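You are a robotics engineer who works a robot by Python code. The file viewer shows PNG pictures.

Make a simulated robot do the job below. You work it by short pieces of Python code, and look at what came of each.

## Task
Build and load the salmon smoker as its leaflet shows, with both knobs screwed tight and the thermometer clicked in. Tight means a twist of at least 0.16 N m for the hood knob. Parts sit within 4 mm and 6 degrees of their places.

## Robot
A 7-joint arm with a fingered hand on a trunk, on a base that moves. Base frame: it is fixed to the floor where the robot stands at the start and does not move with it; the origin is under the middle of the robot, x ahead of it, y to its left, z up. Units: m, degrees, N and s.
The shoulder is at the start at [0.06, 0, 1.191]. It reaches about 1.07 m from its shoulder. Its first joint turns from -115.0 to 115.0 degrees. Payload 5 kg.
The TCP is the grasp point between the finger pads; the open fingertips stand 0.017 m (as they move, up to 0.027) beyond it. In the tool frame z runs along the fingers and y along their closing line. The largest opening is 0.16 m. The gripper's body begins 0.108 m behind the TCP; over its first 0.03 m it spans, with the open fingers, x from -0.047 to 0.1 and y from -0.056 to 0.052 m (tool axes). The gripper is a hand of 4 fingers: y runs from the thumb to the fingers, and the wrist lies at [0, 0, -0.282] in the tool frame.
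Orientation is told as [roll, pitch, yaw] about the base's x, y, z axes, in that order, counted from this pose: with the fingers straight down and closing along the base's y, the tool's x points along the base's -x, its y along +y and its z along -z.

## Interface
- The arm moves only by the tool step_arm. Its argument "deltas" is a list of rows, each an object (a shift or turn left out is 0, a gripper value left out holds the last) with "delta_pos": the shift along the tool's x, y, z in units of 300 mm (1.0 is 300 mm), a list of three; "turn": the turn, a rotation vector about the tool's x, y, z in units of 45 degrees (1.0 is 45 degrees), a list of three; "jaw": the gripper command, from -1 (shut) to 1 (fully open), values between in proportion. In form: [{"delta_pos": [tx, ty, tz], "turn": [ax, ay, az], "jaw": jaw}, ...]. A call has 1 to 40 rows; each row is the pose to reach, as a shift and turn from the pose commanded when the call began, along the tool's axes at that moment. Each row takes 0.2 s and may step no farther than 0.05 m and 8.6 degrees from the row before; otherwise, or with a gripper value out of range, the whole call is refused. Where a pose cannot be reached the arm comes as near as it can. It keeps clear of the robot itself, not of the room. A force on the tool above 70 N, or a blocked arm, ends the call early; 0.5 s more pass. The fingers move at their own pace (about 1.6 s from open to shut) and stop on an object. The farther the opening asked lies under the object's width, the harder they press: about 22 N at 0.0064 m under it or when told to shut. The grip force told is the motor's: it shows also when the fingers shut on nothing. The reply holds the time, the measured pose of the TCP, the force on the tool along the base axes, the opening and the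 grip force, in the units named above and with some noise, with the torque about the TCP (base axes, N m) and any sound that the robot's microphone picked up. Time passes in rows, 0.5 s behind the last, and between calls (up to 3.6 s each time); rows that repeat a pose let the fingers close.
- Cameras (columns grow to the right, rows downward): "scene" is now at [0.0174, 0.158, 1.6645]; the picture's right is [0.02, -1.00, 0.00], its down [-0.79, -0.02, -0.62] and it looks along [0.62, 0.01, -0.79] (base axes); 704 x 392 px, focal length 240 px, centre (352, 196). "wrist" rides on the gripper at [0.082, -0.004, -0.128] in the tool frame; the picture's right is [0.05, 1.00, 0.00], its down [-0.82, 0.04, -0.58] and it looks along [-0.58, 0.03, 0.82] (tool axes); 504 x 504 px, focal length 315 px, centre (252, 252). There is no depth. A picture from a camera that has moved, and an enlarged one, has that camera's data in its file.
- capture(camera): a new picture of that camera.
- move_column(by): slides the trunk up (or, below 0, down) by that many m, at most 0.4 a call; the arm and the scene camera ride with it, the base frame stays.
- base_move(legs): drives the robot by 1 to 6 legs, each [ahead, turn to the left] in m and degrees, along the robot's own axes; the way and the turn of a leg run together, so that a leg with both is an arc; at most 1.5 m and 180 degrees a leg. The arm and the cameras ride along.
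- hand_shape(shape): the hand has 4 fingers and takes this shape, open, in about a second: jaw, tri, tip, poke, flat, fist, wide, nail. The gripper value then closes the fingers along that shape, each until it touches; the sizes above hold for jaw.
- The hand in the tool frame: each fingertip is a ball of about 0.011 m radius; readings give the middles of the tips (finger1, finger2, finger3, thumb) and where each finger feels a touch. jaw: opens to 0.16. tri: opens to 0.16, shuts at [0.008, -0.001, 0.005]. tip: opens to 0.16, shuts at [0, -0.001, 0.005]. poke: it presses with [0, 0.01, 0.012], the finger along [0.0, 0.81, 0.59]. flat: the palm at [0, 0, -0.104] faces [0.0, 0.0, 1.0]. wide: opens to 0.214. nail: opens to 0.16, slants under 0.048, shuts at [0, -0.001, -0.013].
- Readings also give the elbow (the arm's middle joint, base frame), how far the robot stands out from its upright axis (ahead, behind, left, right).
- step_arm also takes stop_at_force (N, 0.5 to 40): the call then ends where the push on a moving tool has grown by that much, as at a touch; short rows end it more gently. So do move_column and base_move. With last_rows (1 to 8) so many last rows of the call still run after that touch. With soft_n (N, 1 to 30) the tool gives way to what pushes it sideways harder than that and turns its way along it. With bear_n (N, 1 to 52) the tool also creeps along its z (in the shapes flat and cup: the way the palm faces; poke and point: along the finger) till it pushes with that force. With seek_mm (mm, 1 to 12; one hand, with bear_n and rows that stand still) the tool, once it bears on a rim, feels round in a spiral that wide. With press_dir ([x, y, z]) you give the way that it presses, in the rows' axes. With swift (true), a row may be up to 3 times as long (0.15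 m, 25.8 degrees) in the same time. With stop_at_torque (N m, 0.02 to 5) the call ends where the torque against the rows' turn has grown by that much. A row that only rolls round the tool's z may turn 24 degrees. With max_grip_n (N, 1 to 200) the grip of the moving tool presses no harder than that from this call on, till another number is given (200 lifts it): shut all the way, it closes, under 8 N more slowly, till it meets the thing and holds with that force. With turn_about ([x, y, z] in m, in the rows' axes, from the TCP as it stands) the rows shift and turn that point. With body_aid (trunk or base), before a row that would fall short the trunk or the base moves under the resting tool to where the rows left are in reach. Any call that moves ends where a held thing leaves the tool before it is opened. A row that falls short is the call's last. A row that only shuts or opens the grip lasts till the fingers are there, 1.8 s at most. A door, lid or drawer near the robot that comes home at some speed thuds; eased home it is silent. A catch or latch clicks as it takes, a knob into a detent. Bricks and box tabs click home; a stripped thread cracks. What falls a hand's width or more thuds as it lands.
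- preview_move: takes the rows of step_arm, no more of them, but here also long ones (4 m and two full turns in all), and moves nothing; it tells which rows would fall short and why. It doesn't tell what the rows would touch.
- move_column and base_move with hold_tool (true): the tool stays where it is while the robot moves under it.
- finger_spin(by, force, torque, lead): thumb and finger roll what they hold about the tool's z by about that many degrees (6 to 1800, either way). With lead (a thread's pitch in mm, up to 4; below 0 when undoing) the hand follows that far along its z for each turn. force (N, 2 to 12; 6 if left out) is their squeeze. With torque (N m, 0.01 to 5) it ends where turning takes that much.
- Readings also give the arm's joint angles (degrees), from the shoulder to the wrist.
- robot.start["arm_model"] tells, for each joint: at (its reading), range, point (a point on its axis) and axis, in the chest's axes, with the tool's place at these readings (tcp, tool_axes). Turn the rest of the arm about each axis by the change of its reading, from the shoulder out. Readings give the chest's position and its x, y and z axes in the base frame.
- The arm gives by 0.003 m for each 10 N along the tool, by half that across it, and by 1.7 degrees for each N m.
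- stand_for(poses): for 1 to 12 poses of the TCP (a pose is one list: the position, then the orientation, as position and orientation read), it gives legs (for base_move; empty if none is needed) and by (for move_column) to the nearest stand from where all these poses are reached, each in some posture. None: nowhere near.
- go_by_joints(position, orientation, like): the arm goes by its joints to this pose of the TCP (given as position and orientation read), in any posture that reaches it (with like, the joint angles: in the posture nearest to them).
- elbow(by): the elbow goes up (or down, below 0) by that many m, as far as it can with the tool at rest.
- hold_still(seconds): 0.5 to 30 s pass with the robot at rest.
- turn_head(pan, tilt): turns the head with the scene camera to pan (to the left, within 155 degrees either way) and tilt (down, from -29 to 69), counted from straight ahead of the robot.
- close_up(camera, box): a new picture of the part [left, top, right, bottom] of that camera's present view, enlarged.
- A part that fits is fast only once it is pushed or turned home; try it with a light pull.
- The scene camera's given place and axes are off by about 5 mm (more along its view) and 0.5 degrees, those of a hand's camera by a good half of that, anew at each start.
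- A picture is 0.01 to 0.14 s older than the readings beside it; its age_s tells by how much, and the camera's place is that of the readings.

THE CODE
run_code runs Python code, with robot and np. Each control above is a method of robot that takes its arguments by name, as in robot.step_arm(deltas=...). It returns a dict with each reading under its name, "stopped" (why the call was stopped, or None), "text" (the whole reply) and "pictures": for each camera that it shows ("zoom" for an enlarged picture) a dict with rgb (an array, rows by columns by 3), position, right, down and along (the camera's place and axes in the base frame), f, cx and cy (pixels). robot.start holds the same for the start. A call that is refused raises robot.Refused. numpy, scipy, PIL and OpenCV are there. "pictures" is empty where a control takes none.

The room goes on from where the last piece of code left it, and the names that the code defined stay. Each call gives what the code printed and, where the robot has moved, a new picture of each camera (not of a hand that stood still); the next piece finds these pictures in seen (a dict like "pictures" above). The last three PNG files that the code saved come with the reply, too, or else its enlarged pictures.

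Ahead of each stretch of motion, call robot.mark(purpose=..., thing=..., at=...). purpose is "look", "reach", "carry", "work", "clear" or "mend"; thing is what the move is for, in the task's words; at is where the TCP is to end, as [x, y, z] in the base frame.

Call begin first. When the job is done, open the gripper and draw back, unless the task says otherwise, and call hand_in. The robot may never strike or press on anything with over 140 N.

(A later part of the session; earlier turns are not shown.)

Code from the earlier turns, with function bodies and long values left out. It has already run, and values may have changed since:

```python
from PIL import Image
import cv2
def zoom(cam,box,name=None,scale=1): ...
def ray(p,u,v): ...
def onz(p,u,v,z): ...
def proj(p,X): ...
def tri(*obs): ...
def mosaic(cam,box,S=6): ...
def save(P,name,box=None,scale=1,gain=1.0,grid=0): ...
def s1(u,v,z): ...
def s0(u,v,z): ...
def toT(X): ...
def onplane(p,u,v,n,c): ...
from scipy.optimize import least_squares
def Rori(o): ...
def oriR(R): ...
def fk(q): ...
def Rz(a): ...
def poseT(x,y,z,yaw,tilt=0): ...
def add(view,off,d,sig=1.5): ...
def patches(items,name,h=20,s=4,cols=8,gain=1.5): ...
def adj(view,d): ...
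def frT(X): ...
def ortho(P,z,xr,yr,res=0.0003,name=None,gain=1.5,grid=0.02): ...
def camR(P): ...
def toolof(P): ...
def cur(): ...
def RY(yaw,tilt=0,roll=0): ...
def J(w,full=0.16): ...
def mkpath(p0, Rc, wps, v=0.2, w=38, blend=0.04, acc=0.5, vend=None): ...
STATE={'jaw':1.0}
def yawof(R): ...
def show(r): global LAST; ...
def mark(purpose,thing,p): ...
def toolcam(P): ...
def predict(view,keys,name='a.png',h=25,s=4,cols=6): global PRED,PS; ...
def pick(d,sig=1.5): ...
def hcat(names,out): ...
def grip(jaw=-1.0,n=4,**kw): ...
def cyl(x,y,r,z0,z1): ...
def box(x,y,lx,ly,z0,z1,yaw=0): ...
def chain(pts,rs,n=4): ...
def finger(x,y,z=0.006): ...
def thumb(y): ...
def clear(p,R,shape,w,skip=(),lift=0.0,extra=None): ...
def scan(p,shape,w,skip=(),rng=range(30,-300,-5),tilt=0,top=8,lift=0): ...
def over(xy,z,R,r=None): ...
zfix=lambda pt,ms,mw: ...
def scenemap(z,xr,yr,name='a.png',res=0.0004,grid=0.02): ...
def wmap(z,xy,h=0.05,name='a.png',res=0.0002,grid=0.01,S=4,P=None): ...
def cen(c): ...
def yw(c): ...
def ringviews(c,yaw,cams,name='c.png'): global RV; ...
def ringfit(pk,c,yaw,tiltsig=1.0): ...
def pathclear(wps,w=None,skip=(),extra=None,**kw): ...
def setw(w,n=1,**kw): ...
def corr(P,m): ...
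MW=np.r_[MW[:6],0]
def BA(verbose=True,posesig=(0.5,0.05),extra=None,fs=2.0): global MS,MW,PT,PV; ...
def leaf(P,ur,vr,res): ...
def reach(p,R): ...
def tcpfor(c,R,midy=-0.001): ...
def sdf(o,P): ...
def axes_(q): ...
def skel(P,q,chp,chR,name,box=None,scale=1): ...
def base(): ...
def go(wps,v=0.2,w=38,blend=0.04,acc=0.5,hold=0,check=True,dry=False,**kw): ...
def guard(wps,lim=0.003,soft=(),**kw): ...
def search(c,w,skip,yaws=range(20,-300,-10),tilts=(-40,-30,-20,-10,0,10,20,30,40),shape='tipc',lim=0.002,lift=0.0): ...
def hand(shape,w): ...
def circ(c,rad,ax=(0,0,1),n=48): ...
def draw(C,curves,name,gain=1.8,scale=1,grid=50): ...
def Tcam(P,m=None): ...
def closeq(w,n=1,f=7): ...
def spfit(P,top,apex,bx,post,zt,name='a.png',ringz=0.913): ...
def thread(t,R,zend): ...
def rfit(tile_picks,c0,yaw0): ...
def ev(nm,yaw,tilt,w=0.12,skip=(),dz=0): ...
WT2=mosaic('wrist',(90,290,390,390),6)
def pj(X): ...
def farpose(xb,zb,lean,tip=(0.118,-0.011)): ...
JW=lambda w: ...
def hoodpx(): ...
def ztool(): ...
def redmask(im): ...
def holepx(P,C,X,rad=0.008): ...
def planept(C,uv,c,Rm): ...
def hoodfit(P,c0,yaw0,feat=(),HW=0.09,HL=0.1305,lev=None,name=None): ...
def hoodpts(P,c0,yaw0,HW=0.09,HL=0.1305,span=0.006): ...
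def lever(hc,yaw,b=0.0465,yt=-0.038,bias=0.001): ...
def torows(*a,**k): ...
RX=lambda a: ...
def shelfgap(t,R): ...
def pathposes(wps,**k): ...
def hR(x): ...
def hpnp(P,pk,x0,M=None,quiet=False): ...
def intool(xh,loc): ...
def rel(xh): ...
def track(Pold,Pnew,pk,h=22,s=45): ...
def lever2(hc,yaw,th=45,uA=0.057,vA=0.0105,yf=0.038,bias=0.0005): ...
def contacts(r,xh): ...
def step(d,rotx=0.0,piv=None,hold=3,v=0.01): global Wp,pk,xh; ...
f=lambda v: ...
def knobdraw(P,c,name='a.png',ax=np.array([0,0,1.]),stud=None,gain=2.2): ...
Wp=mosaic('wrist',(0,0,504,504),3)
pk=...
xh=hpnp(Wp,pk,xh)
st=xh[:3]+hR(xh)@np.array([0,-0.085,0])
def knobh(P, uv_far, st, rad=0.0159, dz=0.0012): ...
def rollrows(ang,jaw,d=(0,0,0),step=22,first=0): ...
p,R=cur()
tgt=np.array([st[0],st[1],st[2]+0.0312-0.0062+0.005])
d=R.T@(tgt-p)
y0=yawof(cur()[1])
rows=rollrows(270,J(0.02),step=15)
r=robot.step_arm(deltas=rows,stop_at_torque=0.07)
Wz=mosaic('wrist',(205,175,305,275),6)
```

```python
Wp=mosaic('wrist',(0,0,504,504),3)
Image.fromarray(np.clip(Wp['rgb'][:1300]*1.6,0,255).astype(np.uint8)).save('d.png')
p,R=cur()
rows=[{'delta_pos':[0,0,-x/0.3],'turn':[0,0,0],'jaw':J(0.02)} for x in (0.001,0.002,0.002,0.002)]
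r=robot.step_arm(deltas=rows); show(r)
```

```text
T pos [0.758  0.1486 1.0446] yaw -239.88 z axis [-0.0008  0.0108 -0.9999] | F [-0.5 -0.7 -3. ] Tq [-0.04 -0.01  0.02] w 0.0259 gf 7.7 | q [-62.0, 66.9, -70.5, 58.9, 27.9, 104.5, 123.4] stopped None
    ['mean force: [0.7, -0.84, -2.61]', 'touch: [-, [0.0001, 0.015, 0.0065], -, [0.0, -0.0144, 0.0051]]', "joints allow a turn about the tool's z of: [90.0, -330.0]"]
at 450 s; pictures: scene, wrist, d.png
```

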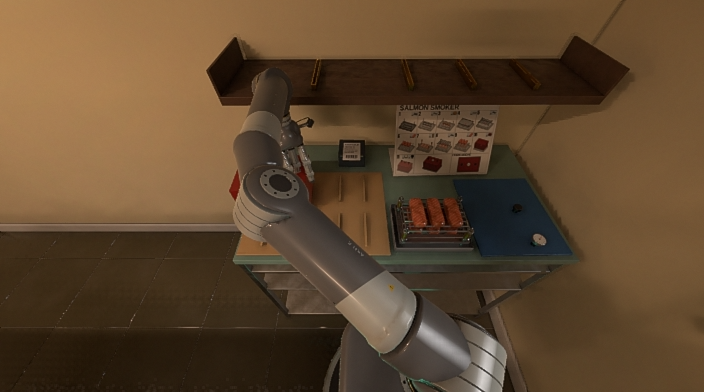

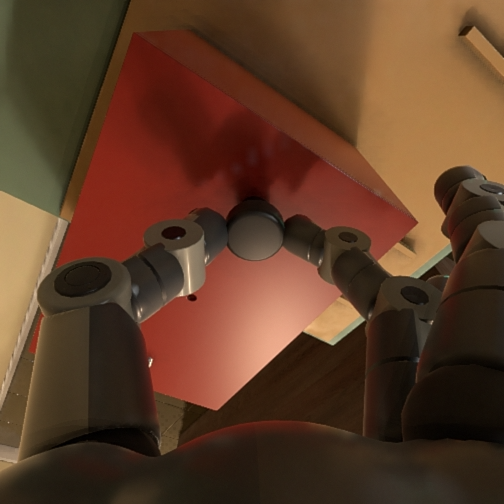

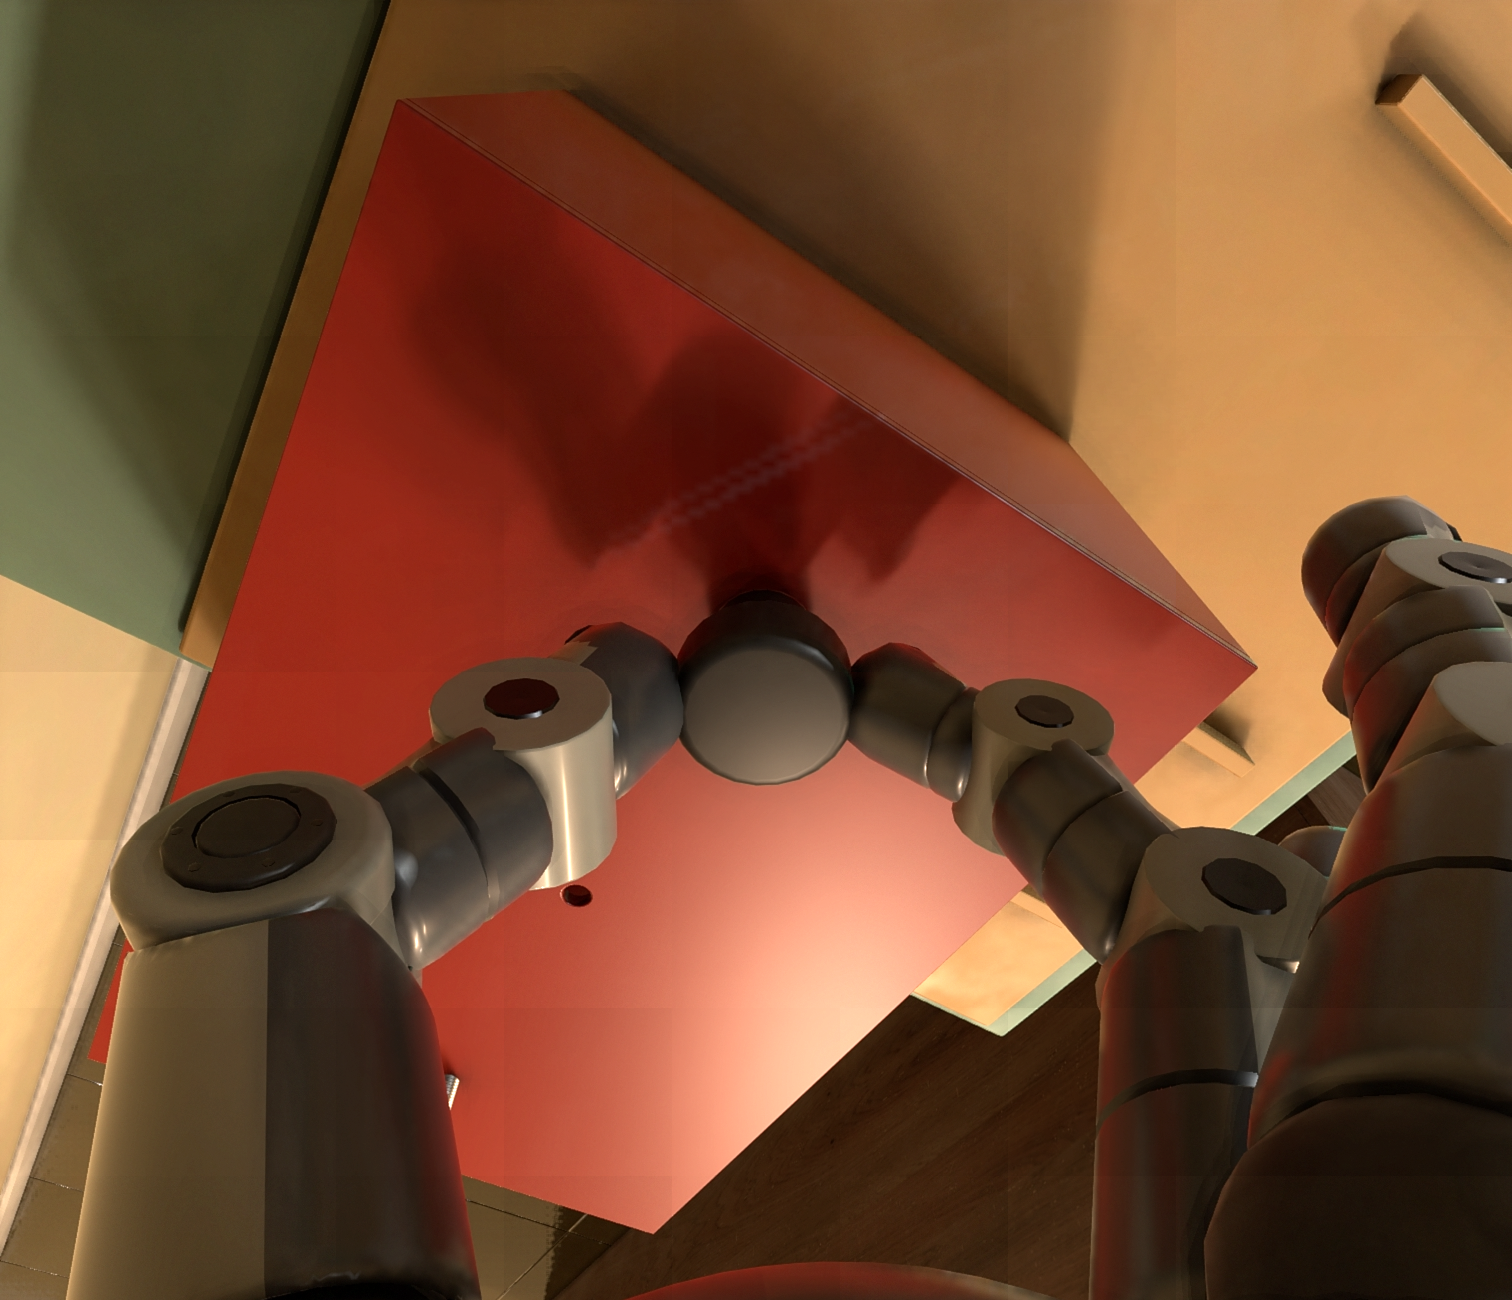

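```python
pk={'BR':(398,99),'FR':(1257,667),'bBR':(565,90),'bFR':(1070,443),'BL':(88,1059),'FL':(654,1233),'hole':(576,896)}
xh=hpnp(Wp,pk,xh)
st=xh[:3]+hR(xh)@np.array([0,-0.085,0]); print('stud',st)
print('top above hood',knobh(Wp,(764,784),st))
```

```text
hood [0.7561 0.2321 1.0149 1.2195 0.0494 0.1574] res {'BR': [-0.6, 0.5], 'FR': [1.2, 0.2], 'bBR': [1.5, -0.0], 'bFR': [-2.3, -1.3], 'BL': [0.4, -0.2], 'FL': [-1.3, 1.0], 'hole': [0.5, -0.6]}
stud [0.7579 0.1471 1.0148]
top above hood 0.030699999999999283
at 450 s; pictures: none, as the robot has not moved
```

```python
def stroke(st,ktop,back,fwd,f=8,tq=0.07,step=18):
    p,R=cur()
    tgt=np.array([st[0],st[1],st[2]+ktop-0.0062+0.0055]); d=R.T@(tgt-p); d[:2]*=0.6
    if back:
        rows=[{'delta_pos':[0,0,0],'turn':[0,0,0],'jaw':J(0.042)}]+rollrows(-back,J(0.042),d,first=1,step=23)
        assert 'every row' in robot.preview_move(deltas=rows)['text']
        r=robot.step_arm(deltas=rows); STATE['jaw']=J(0.042); STATE['aim']=None; show(r)
        r=grip(J(0.02),n=1,max_grip_n=f)
    y0=yawof(cur()[1]); rows=rollrows(fwd,J(0.02),step=step)
    assert 'every row' in robot.preview_move(deltas=rows)['text']
    r=robot.step_arm(deltas=rows,stop_at_torque=tq); STATE['aim']=None; show(r)
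    print('turned',round((y0-yawof(cur()[1]))%360,1),'stopped',r['stopped'],'torque',r['ft_torque'])
    return r
r=stroke(st,0.0305,300,320)
```

```text
T pos [0.7588 0.1467 1.0474] yaw 60.25 z axis [-0.0027  0.0088 -1.    ] | F [-0.   0.1 -0.2] Tq [ 0.02 -0.01  0.02] w 0.0398 gf 0.0 | q [-34.8, 49.4, -2.4, 58.7, -22.3, 85.1, -144.1] stopped None
    ["joints allow a turn about the tool's z of: [360.0, -30.0]"]
T pos [0.7589 0.1465 1.0456] yaw 59.94 z axis [-0.0023  0.009  -1.    ] | F [ 0.8 -1.4 -0.7] Tq [-0.04 -0.   -0.03] w 0.0263 gf 8.2 | q [-34.8, 49.4, -2.5, 58.8, -22.3, 85.0, -143.9] stopped None
    ['mean force: [0.39, -0.06, 0.2]', 'touch: [-, [-0.0001, 0.016, 0.0066], -, [-0.0013, -0.014, 0.0055]]', "joints allow a turn about the tool's z of: [360.0, -30.0]"]
[[0.0297, 0.111, -0.0034], [0.0, 0.0237, 0.0051], [-0.0302, 0.1124, -0.0045], [-0.0001, -0.0246, 0.0036]]
T pos [0.7588 0.1475 1.0456] yaw -260.04 z axis [ 0.0038  0.005  -1.    ] | F [ 0.4 -0.8 -0.6] Tq [-0.02 -0.01  0.01] w 0.0264 gf 8.0 | q [-63.0, 69.2, -75.2, 59.1, 30.8, 107.3, 141.0] stopped None
    ['touch: [-, [-0.0007, 0.0157, 0.0071], -, [-0.0025, -0.0138, 0.0058]]', "joints allow a turn about the tool's z of: [70.0, -350.0]"]
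turned 320.0 stopped None torque [-0.01, -0.02, 0.01]
at 461 s; pictures: scene, wrist
```

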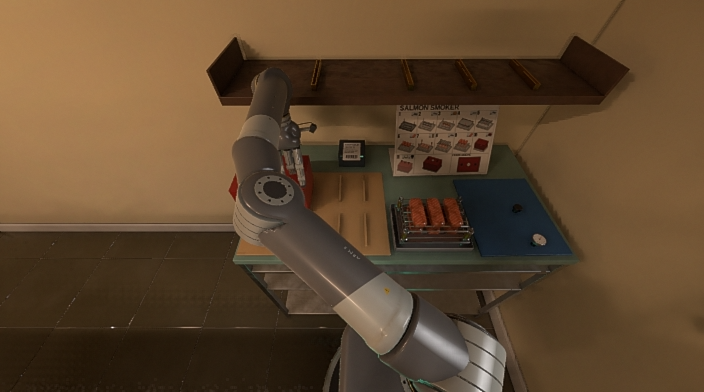

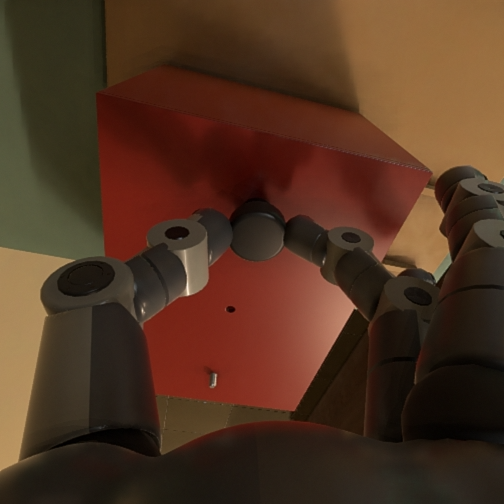

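```python
Wp=mosaic('wrist',(0,0,504,504),3)
Image.fromarray(np.clip(Wp['rgb'][:1300]*1.6,0,255).astype(np.uint8)).save('d.png')
```

```text
at 461 s; pictures: d.png
```

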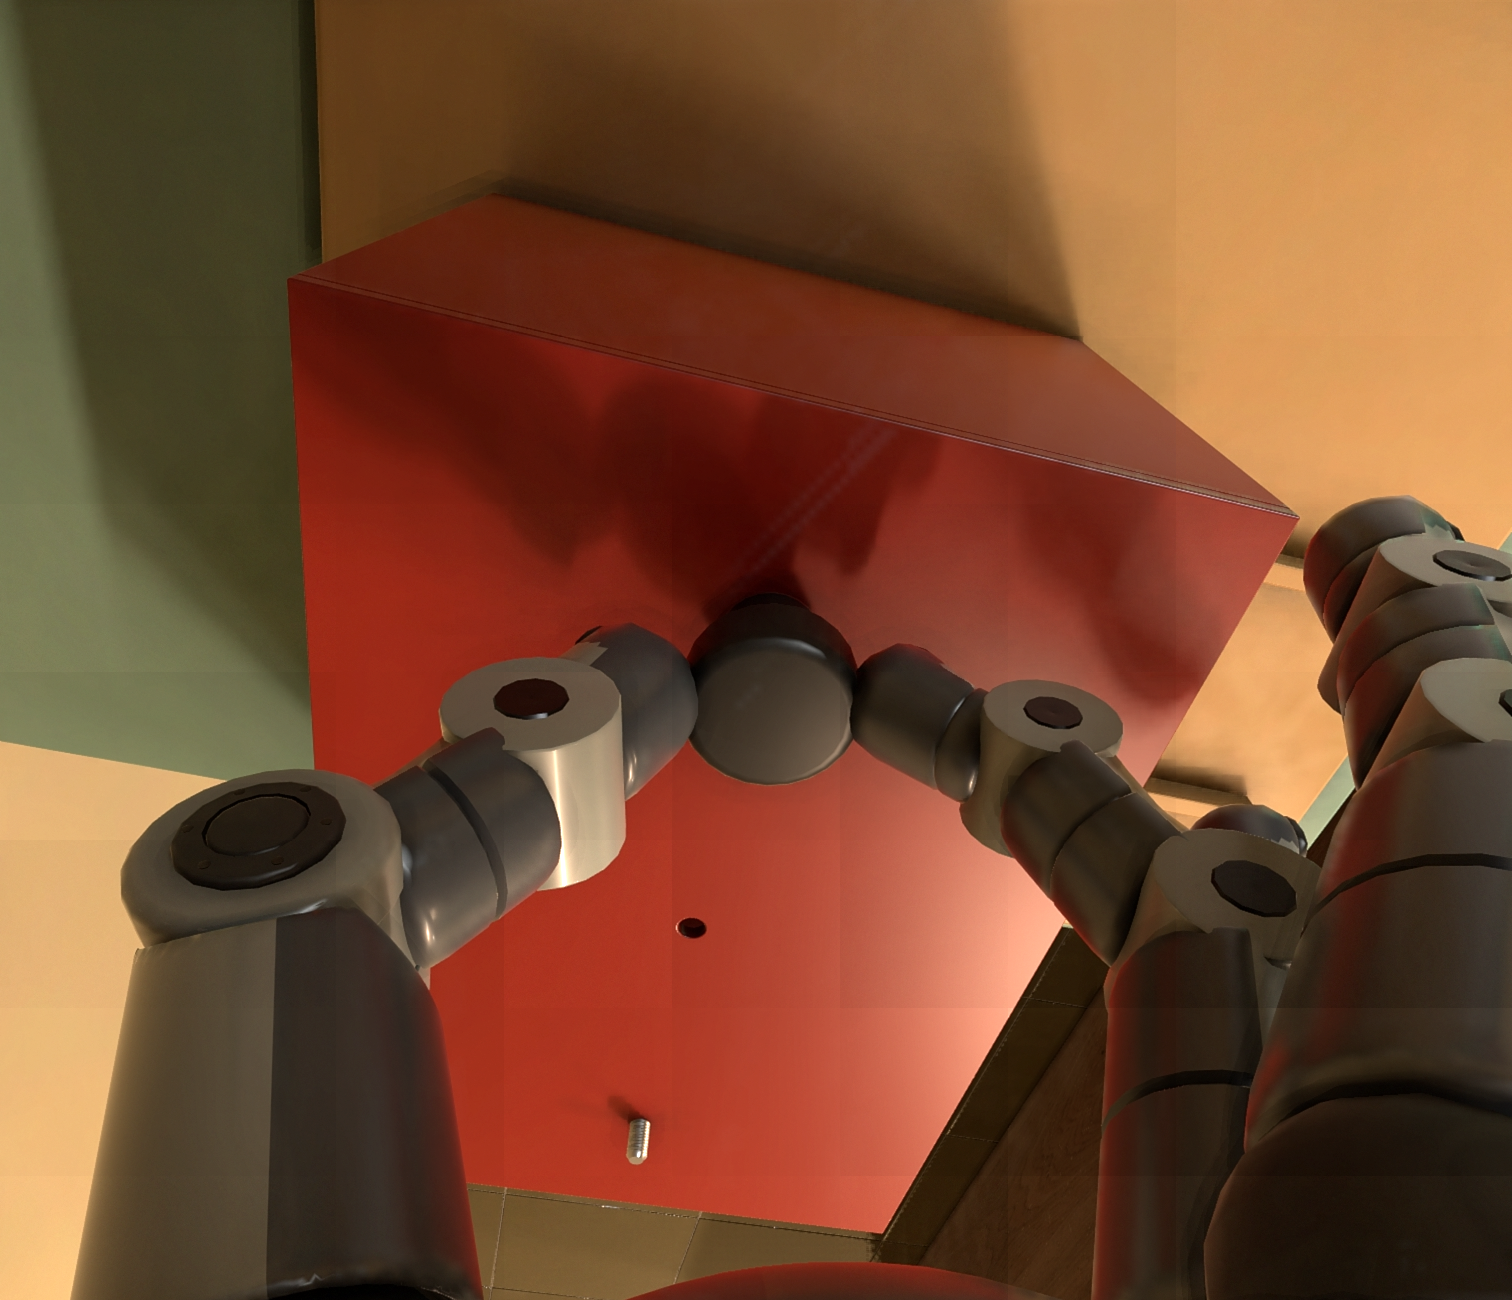

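```python
pk={'BR':(288,279),'FR':(1299,518),'bBR':(492,193),'bFR':(1079,339),'FL':(882,1234),'hole':(691,928),'sL':(636,1159)}
xh=hpnp(Wp,pk,xh)
st=xh[:3]+hR(xh)@np.array([0,-0.085,0]); kt=knobh(Wp,(770,784),st); print('stud',st,'top above hood',kt)
r=stroke(st,min(kt,0.030),320,320,step=15)
```

```text
hood [ 0.7575  0.2347  1.0137  0.1496 -0.0634 -0.0872] res {'BR': [-0.6, 0.5], 'FR': [-0.3, -1.0], 'bBR': [1.3, -1.0], 'bFR': [0.1, 1.2], 'FL': [-0.7, -1.6], 'hole': [0.6, -0.1], 'sL': [0.1, 2.1]}
stud [0.7577 0.1497 1.0138] top above hood 0.029699999999999394
T pos [0.7573 0.1498 1.0432] yaw 60.26 z axis [ 0.0027  0.0119 -0.9999] | F [-0.6 -0.7  0.7] Tq [0.01 0.02 0.  ] w 0.0415 gf 0.2 | q [-34.7, 49.3, -2.1, 59.3, -22.3, 84.1, -143.5] stopped None
    ["joints allow a turn about the tool's z of: [360.0, -30.0]"]
T pos [0.757  0.1491 1.0434] yaw 59.88 z axis [ 0.0022  0.0116 -0.9999] | F [-1.4  0.2  0. ] Tq [ 0.01  0.04 -0.03] w 0.0271 gf 7.8 | q [-34.8, 49.3, -2.2, 59.3, -22.2, 84.2, -143.1] stopped None
    ['mean force: [-0.86, -0.15, 0.19]', 'touch: [-, [0.0006, 0.016, 0.0064], -, [-0.0013, -0.0151, 0.004]]', "joints allow a turn about the tool's z of: [360.0, -30.0]"]
[[0.0296, 0.1106, -0.0037], [0.0, 0.0238, 0.0058], [-0.03, 0.1124, -0.0042], [0.0007, -0.0248, 0.0033]]
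T pos [0.758  0.1481 1.0436] yaw -260.01 z axis [ 0.0066  0.0118 -0.9999] | F [-0.5  2.   0.7] Tq [0.   0.02 0.02] w 0.0271 gf 8.4 | q [-63.2, 69.0, -74.8, 59.7, 31.1, 106.5, 141.2] stopped None
    ['touch: [-, [0.0006, 0.015, 0.0069], -, [0.0005, -0.0147, 0.0043]]', "joints allow a turn about the tool's z of: [70.0, -350.0]"]
turned 319.9 stopped None torque [-0.01, 0.02, 0.02]
at 472 s; pictures: scene, wrist
```

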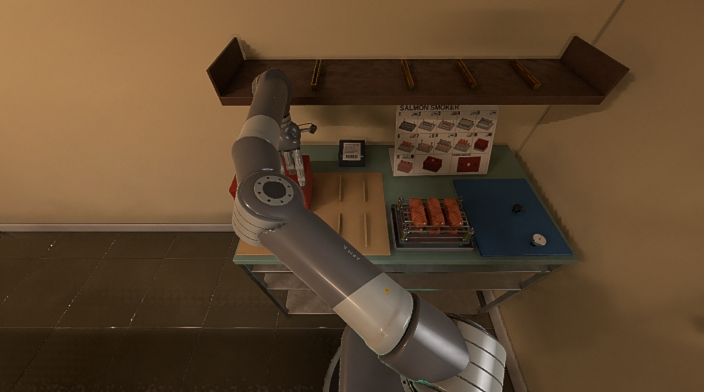

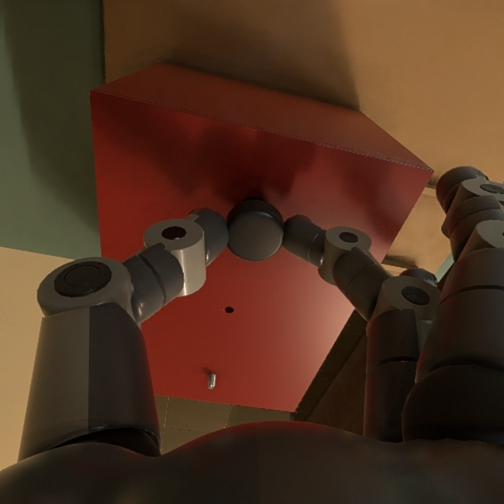

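```python
Wn=mosaic('wrist',(0,0,504,504),3)
pk=track(Wp,Wn,pk,s=40); kf=track(Wp,Wn,{'k':(770,784)},h=40,s=30); Wp=Wn
xh=hpnp(Wp,pk,xh)
st=xh[:3]+hR(xh)@np.array([0,-0.085,0]); kt=knobh(Wp,kf['k'],st); print('stud',st,'top above hood',kt)
assert 0.026<kt<0.0297
r=stroke(st,kt,320,320,step=15)
```

```text
BR 0.97 [-18  -7]; FR 0.93 [ 5 -4]; bBR 0.97 [-7 -8]; bFR 0.99 [ 1 -7]; FL 0.95 [-1  2]; hole 0.99 [-5  2]; sL 0.97 [-4  3]; 
k 0.99 [-7 -1]; 
hood [ 0.758   0.2341  1.0145  0.2957  0.0349 -0.2255] res {'BR': [-0.7, 0.2], 'FR': [-0.7, -0.7], 'bBR': [1.0, -1.1], 'bFR': [0.3, 1.4], 'FL': [-0.6, -1.5], 'hole': [1.0, -0.0], 'sL': [0.4, 2.0]}
stud [0.7585 0.1491 1.0145] top above hood 0.028699999999999504
T pos [0.7589 0.1487 1.0426] yaw 60.10 z axis [ 0.0041  0.0081 -1.    ] | F [-0.6 -0.1  0.3] Tq [ 0.   -0.01 -0.02] w 0.0408 gf 0.1 | q [-34.9, 49.5, -2.4, 59.2, -22.1, 84.2, -143.5] stopped None
    ["joints allow a turn about the tool's z of: [360.0, -30.0]"]
T pos [0.7587 0.1488 1.0421] yaw 60.10 z axis [ 0.0031  0.0082 -1.    ] | F [-0.7  0.3 -0.2] Tq [0.01 0.   0.01] w 0.0279 gf 8.3 | q [-34.9, 49.5, -2.4, 59.2, -22.1, 84.2, -143.5] stopped None
    ['mean force: [-0.46, -0.09, 0.05]', 'touch: [-, [-0.0004, 0.0154, 0.0068], -, [0.0006, -0.0155, 0.0052]]', "joints allow a turn about the tool's z of: [360.0, -30.0]"]
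[[0.0299, 0.1079, -0.0019], [-0.0002, 0.0238, 0.0057], [-0.0297, 0.1093, -0.0027], [0.0002, -0.0251, 0.0037]]
T pos [0.758  0.1485 1.0419] yaw -260.09 z axis [-0.0016  0.0044 -1.    ] | F [-1.   0.6  0.1] Tq [-0.01 -0.01  0.03] w 0.0274 gf 7.9 | q [-63.0, 69.6, -75.3, 59.0, 31.1, 107.4, 141.1] stopped None
    ['touch: [-, [-0.0004, 0.0153, 0.0067], -, [0.001, -0.015, 0.0048]]', "joints allow a turn about the tool's z of: [70.0, -350.0]"]
turned 320.2 stopped None torque [0.0, -0.01, 0.03]
at 485 s; pictures: scene, wrist, 2438_zoom.png, 2439_zoom.png, 2440_zoom.png
```

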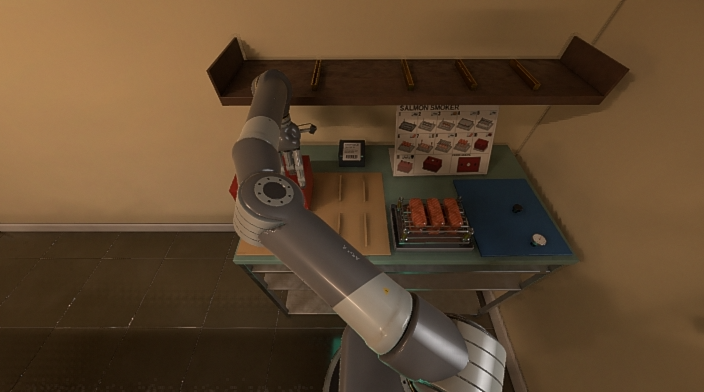

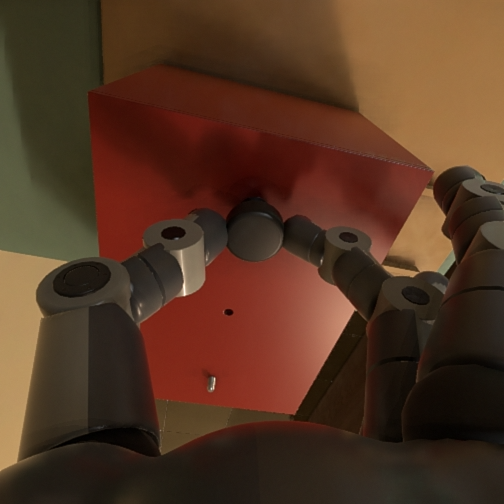

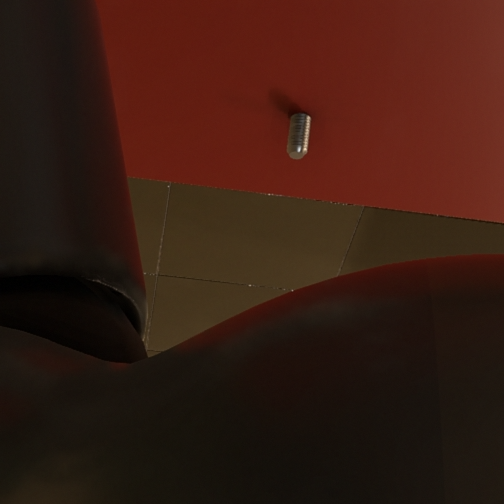

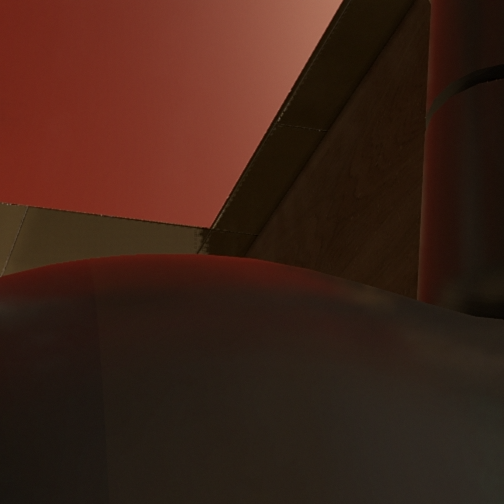

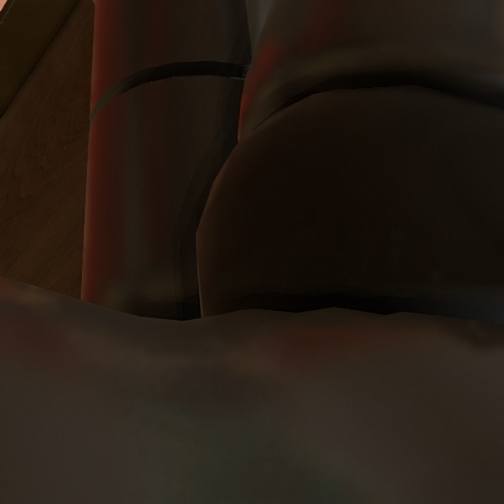

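```python
im=np.clip(WT2['rgb']*2.5,0,255).astype(np.uint8)[60:520,1300:1780]
Image.fromarray(im).resize((960,920),Image.BICUBIC).save('a.png')
Wn=mosaic('wrist',(0,0,504,504),3)
pk=track(Wp,Wn,pk,s=40); kf=track(Wp,Wn,kf,h=40,s=30); Wp=Wn
xh=hpnp(Wp,pk,xh)
st=xh[:3]+hR(xh)@np.array([0,-0.085,0]); kt=knobh(Wp,kf['k'],st); print('stud',st,'top above hood',kt)
```

```text
BR 0.98 [-6  3]; FR 0.85 [-6 -3]; bBR 0.97 [-5  5]; bFR 0.99 [-5  3]; FL 0.92 [2 8]; hole 0.99 [-1  7]; sL 0.99 [-1  9]; 
k 0.99 [-1  2]; 
hood [0.7582 0.2344 1.0137 0.452  0.2106 0.0763] res {'BR': [-1.5, 0.0], 'FR': [1.5, 0.0], 'bBR': [0.6, 1.2], 'bFR': [-0.4, 1.9], 'FL': [-1.0, -1.9], 'hole': [0.2, -2.1], 'sL': [0.7, 1.1]}
stud [0.7589 0.1494 1.0134] top above hood 0.028699999999999504
at 485 s; pictures: a.png
```

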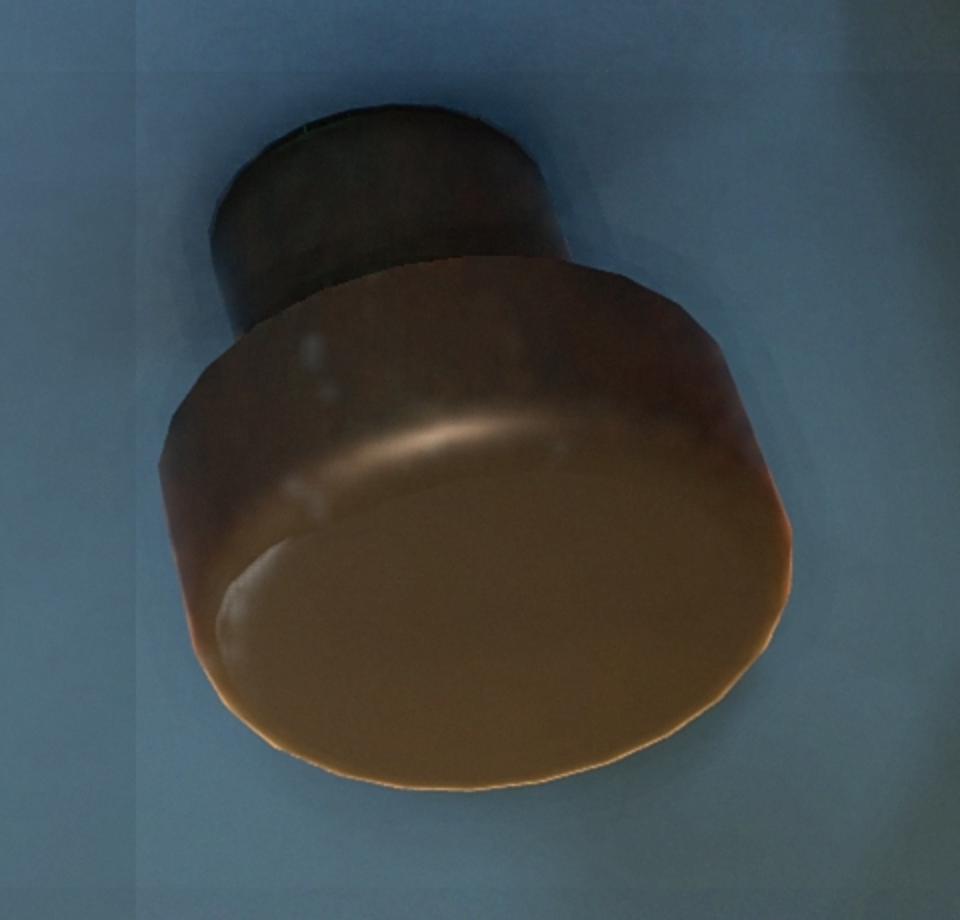

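```python
C=corr(WT2,MW)
cv=lambda pts:[((u+0.5)/2-0.5+1300,(v+0.5)/2-0.5+60) for u,v in pts]
foot=cv([(211,235),(232,183),(302,125),(390,104),(470,115),(535,165)]); low=cv([(160,465),(175,410),(245,338),(330,285),(465,256),(570,262),(680,303),(718,345)])
top=cv([(225,703),(275,748),(335,773),(470,790),(590,772),(665,739),(722,698),(766,648)])
nside=cv([(238,335),(566,255),(220,280),(550,205)]); hside=cv([(190,630),(790,530),(172,540),(750,425)])
cp=toT(np.array(C['position']))
def linedist(uv,c):
    d=toT(onz(C,*uv,0.8))-cp; n=np.array([-d[1],d[0]])/np.hypot(d[0],d[1]); return abs((c-cp[:2])@n)
def fun(x):
    c=x[:2]; o=[]
    for pts,z,rad in ((foot,x[2],x[5]),(low,x[3],0.016),(top,x[4]-0.0008,0.0155)):
        o+=[np.linalg.norm(toT(onz(C,*uv,z))[:2]-c)-rad for uv in pts]
    o+=[linedist(uv,c)-x[5] for uv in nside]+[linedist(uv,c)-0.016 for uv in hside]
    return np.array(o)*1000
s=least_squares(fun,[0.681,-0.707,0.8675,0.884,0.8965,0.009],x_scale=1e-3); print(s.x,np.abs(s.fun).max(),'height',s.x[4]-s.x[2],'head',s.x[4]-s.x[3])
KN=s.x
# gap under the knob on the hood, from its foot's outline
Wz=mosaic('wrist',(205,175,305,275),6); knobdraw(Wz,st+[0,0,kt],stud=st)
```

```text
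[ 0.6797 -0.707   0.8682  0.8855  0.8975  0.0098] 0.2772919767407428 height 0.029289906706635782 head 0.012067243226393742
at 485 s; pictures: a.png
```

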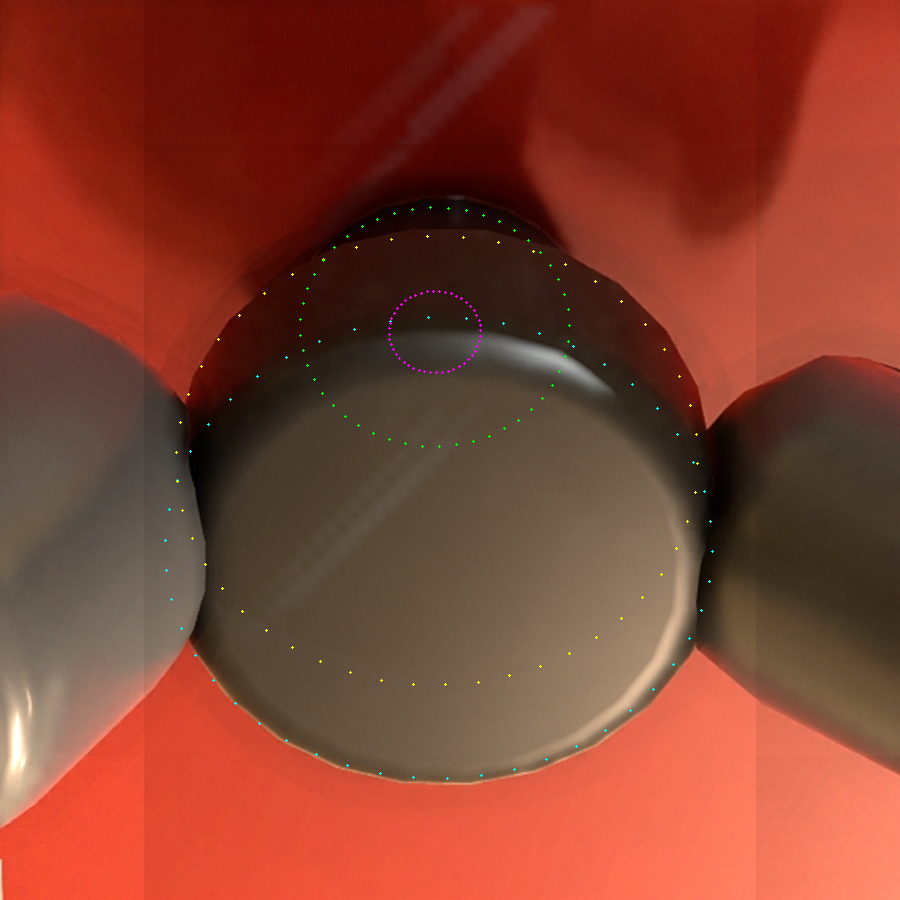

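```python
rows=[{'delta_pos':[0,0,0],'turn':[0,0,0],'jaw':J(0.02)}]*2+[{'delta_pos':[0,0,0],'turn':[0,0,a/45],'jaw':J(0.02)} for a in (3,8,14,20,26,30)]
y0=yawof(cur()[1])
r=robot.step_arm(deltas=rows,stop_at_torque=0.07,max_grip_n=15); STATE['aim']=None; show(r); print(r['ft_torque'],r['stopped'],(y0-yawof(cur()[1]))%360)
```

```text
T pos [0.7594 0.1486 1.0428] yaw 69.91 z axis [-0.0023  0.0104 -0.9999] | F [ 0.3  1.2 -0.1] Tq [ 0.03 -0.02 -0.01] w 0.0267 gf 15.2 | q [-63.5, 72.8, -81.2, 58.8, 34.9, 111.8, 167.7] stopped None
    ['touch: [-, [-0.0005, 0.0151, 0.0073], -, [0.0008, -0.0153, 0.005]]', "joints allow a turn about the tool's z of: [40.0, -360.0]"]
[0.03, 0.0, -0.01] None 29.999710557742105
at 487 s; pictures: scene, wrist
```

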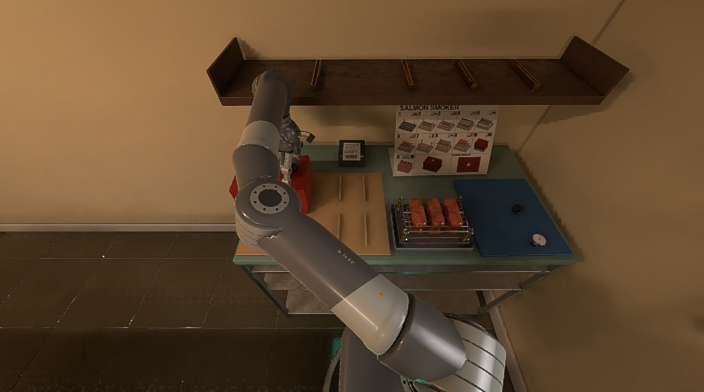

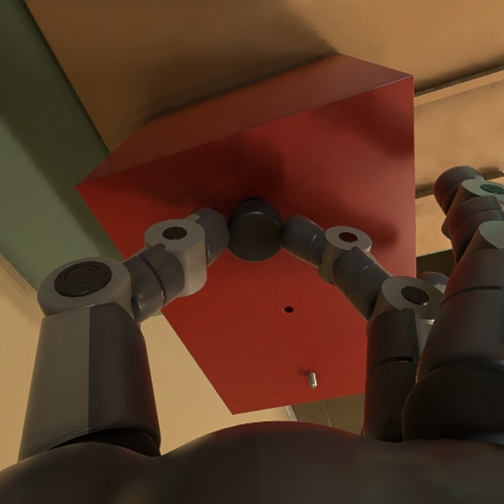

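```python
Sx=mosaic('scene',(280,152,312,184),6)
Image.fromarray(np.clip(Sx['rgb']*2.2,0,255).astype(np.uint8)).resize((960,960),Image.BICUBIC).save('a.png')
Wp=mosaic('wrist',(0,0,504,504),3)
Image.fromarray(np.clip(Wp['rgb'][:1300]*1.8,0,255).astype(np.uint8)).save('d.png')
Wz=mosaic('wrist',(205,175,305,275),6)
```

```text
at 487 s; pictures: a.png, d.png
```

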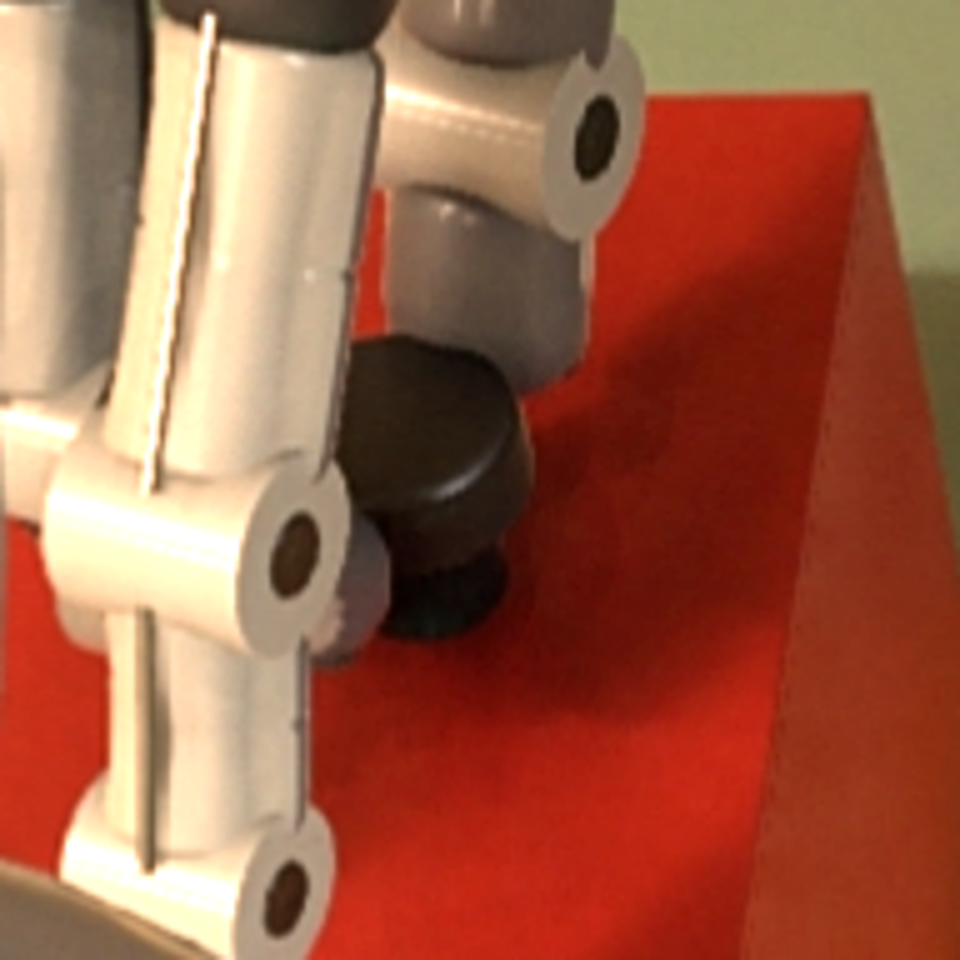

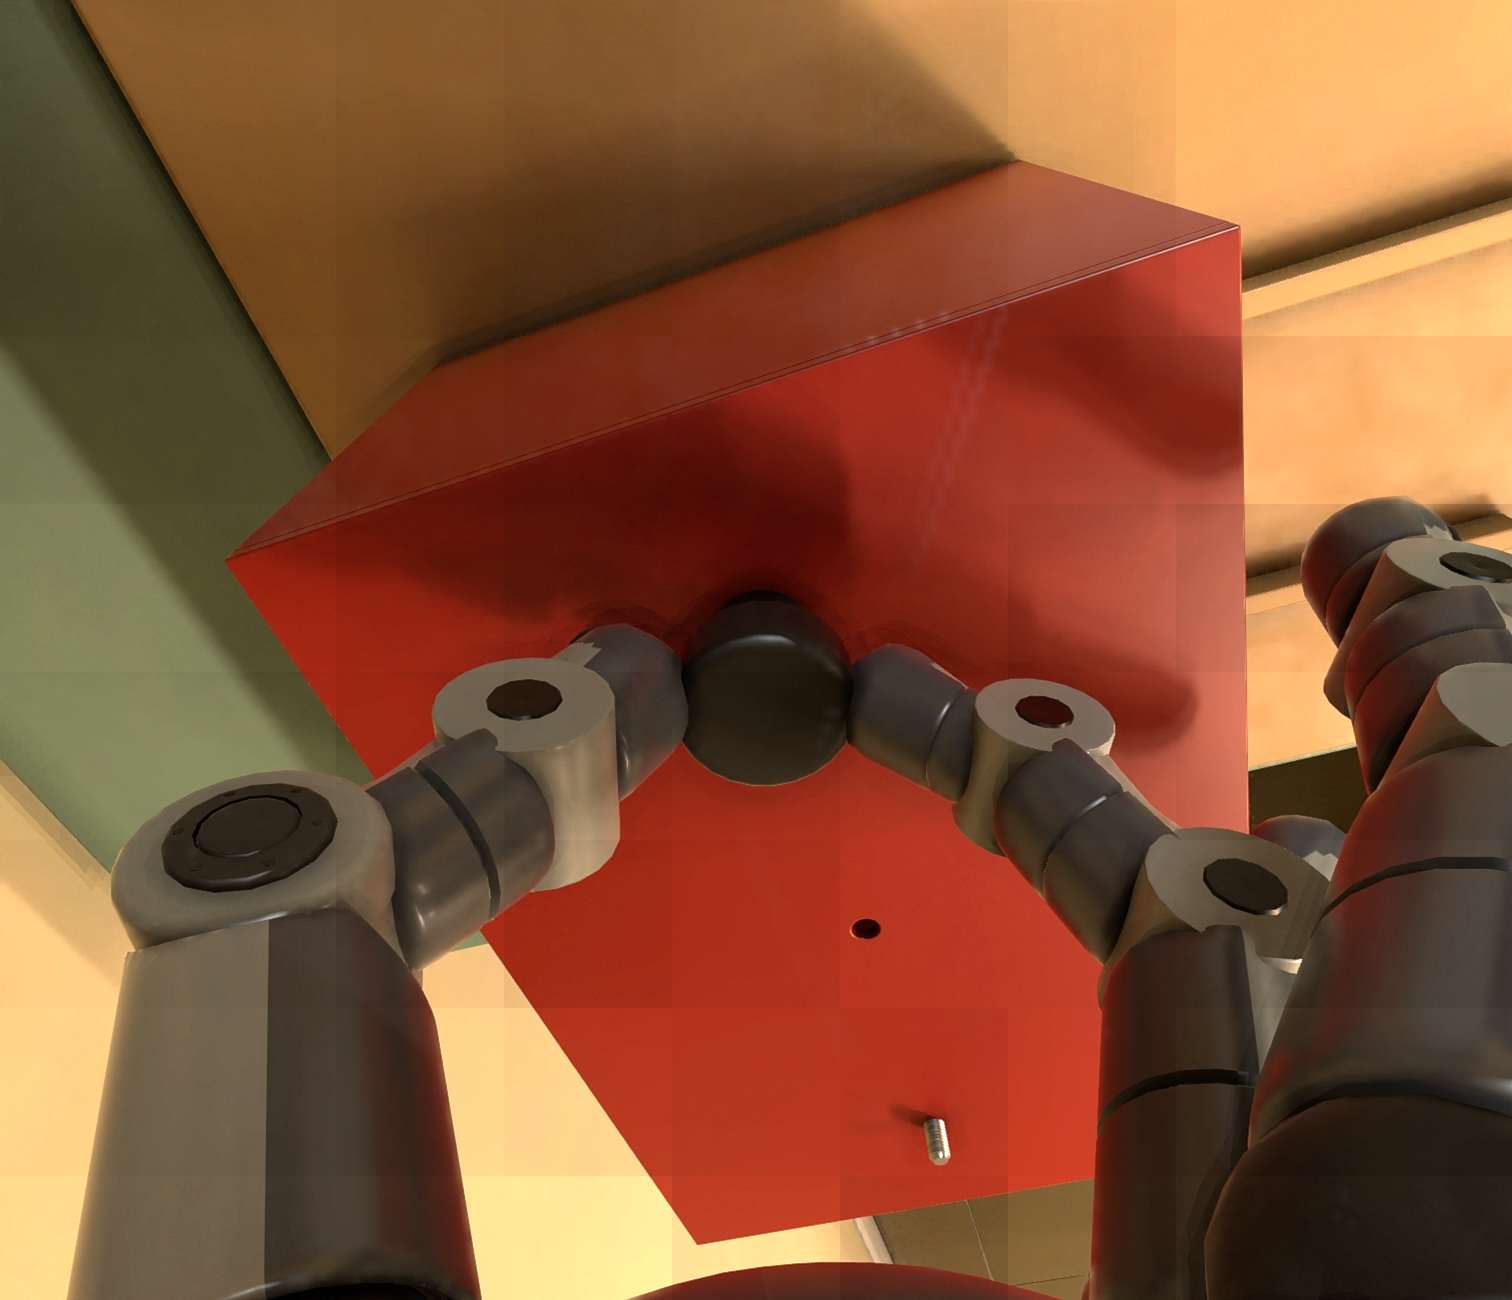

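```python
pk={'BR':(226,560),'FR':(1240,225),'bBR':(438,364),'bFR':(1017,159),'BL':(697,1244),'hole':(865,929),'sL':(940,1160)}
xh=hpnp(Wp,pk,xh)
st=xh[:3]+hR(xh)@np.array([0,-0.085,0]); kt=knobh(Wp,(765,785),st); print('stud',st,'top above hood',kt)
C=corr(Wp,MW); q_=planept(C,(764,590.5),xh[:3],hR(xh)); print('foot edge distance from the stud axis if on the top',np.linalg.norm(q_[:2]-[0,-0.085]))
knobdraw(Wz,st+[0,0,kt],stud=st)
```

```text
hood [0.7594 0.2342 1.015  0.2606 0.1202 0.0823] res {'BR': [-0.2, -0.8], 'FR': [-0.5, 0.8], 'bBR': [-1.0, 0.2], 'bFR': [0.6, -0.3], 'BL': [0.6, -0.1], 'hole': [0.7, -0.8], 'sL': [0.1, 0.9]}
stud [0.7598 0.1492 1.0149] top above hood 0.028299999999999548
foot edge distance from the stud axis if on the top 0.009785480773792123
at 487 s; pictures: a.png
```

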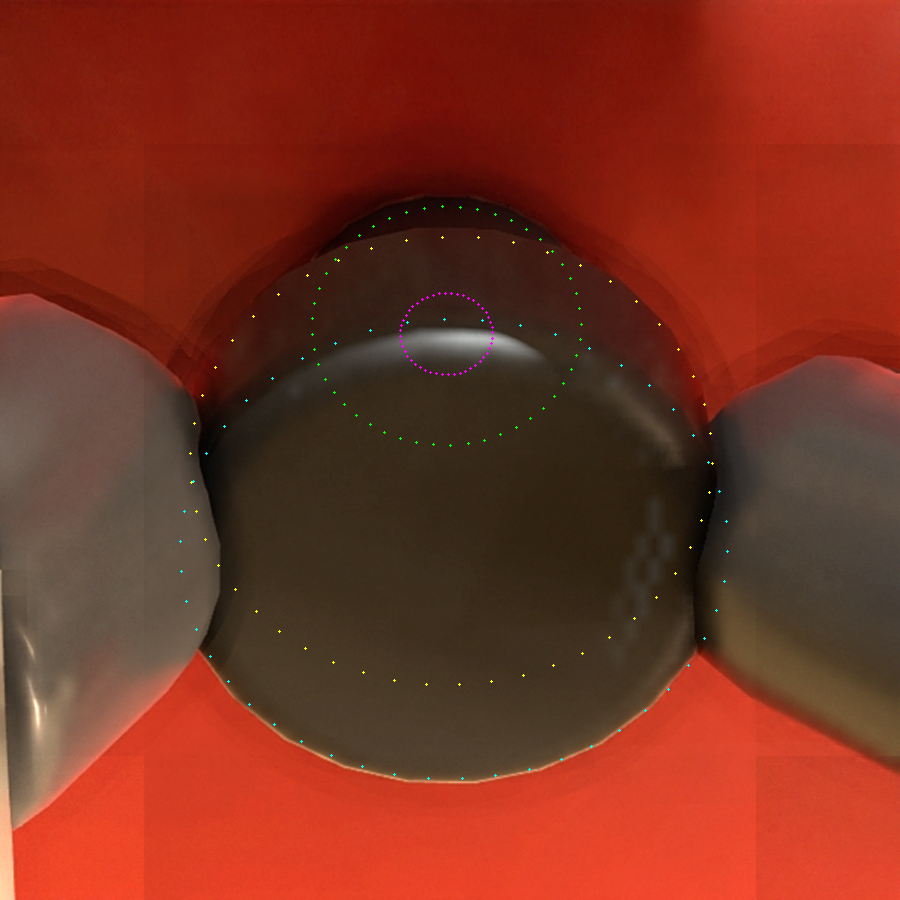

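```python
r=stroke(st,0.0285,340,320,step=15,f=10)
```

```text
T pos [0.759  0.1512 1.0422] yaw 50.02 z axis [ 0.0024  0.011  -0.9999] | F [-0.9 -0.   0. ] Tq [-0.01  0.03  0.  ] w 0.0413 gf 0.0 | q [-35.8, 49.8, -4.1, 58.8, -20.6, 84.3, -134.1] stopped None
    ["joints allow a turn about the tool's z of: [360.0, -40.0]"]
T pos [0.7588 0.151  1.0427] yaw 50.04 z axis [ 0.0022  0.0121 -0.9999] | F [-0.9  1.4 -0.4] Tq [-0.    0.04  0.03] w 0.0276 gf 9.7 | q [-35.7, 49.7, -4.1, 59.0, -20.6, 84.2, -134.2] stopped None
    ['mean force: [-0.29, 0.29, 0.14]', 'touch: [-, [-0.0002, 0.0158, 0.007], -, [0.0001, -0.016, 0.0051]]', "joints allow a turn about the tool's z of: [360.0, -40.0]"]
[[0.0303, 0.105, -0.0005], [0.0, 0.0228, 0.0057], [-0.0298, 0.0985, 0.0028], [0.0001, -0.0252, 0.0041]]
T pos [0.759  0.1481 1.0444] yaw -96.62 z axis [ 0.0023  0.0048 -1.    ] | F [-0.6 -0.1  0.2] Tq [ 0.02  0.01 -0.02] w 0.0196 gf 0.1 | q [-50.7, 54.0, -35.7, 58.8, 3.4, 89.1, -1.8] stopped stopped in row 12: the held thing left the tool; the commanded pose is now the measured one
    ["joints allow a turn about the tool's z of: [230.0, -190.0]", 'stopped in row 12: the held thing left the tool; the commanded pose is now the measured one']
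turned 146.7 stopped stopped in row 12: the held thing left the tool; the commanded pose is now the measured one torque [0.01, 0.02, -0.02]
at 498 s; pictures: scene, wrist
```

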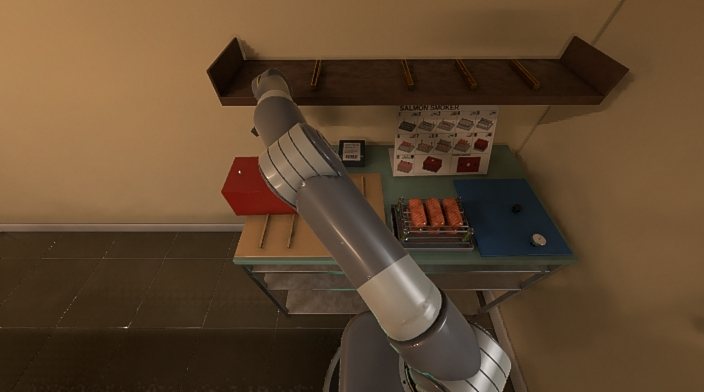

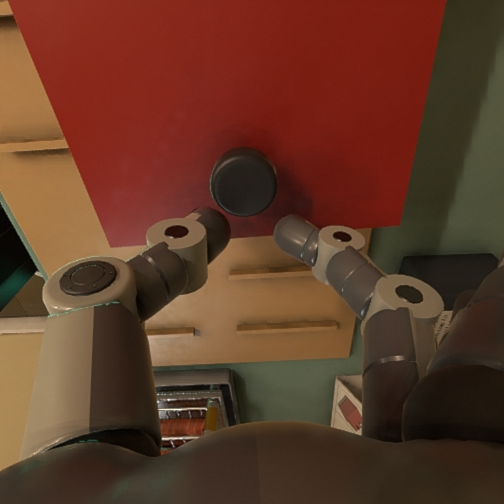

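```python
import inspect
Wp=mosaic('wrist',(0,0,504,504),3)
save(Wp,'/tmp/w.png') if False else None
from PIL import Image
Image.fromarray(Wp['rgb']).save('/tmp/w.png')
S=robot.capture(camera='scene')['pictures']['scene']
Image.fromarray(cv2.resize(S['rgb'],None,fx=2,fy=2,interpolation=cv2.INTER_CUBIC)).save('/tmp/s.png')
print(cur())
```

```text
(array([0.759 , 0.1481, 1.0444]), array([[ 0.1153,  0.9933,  0.0023],
       [ 0.9933, -0.1153,  0.0048],
       [ 0.005 ,  0.0017, -1.    ]]))
at 498 s; pictures: w.png, s.png
```

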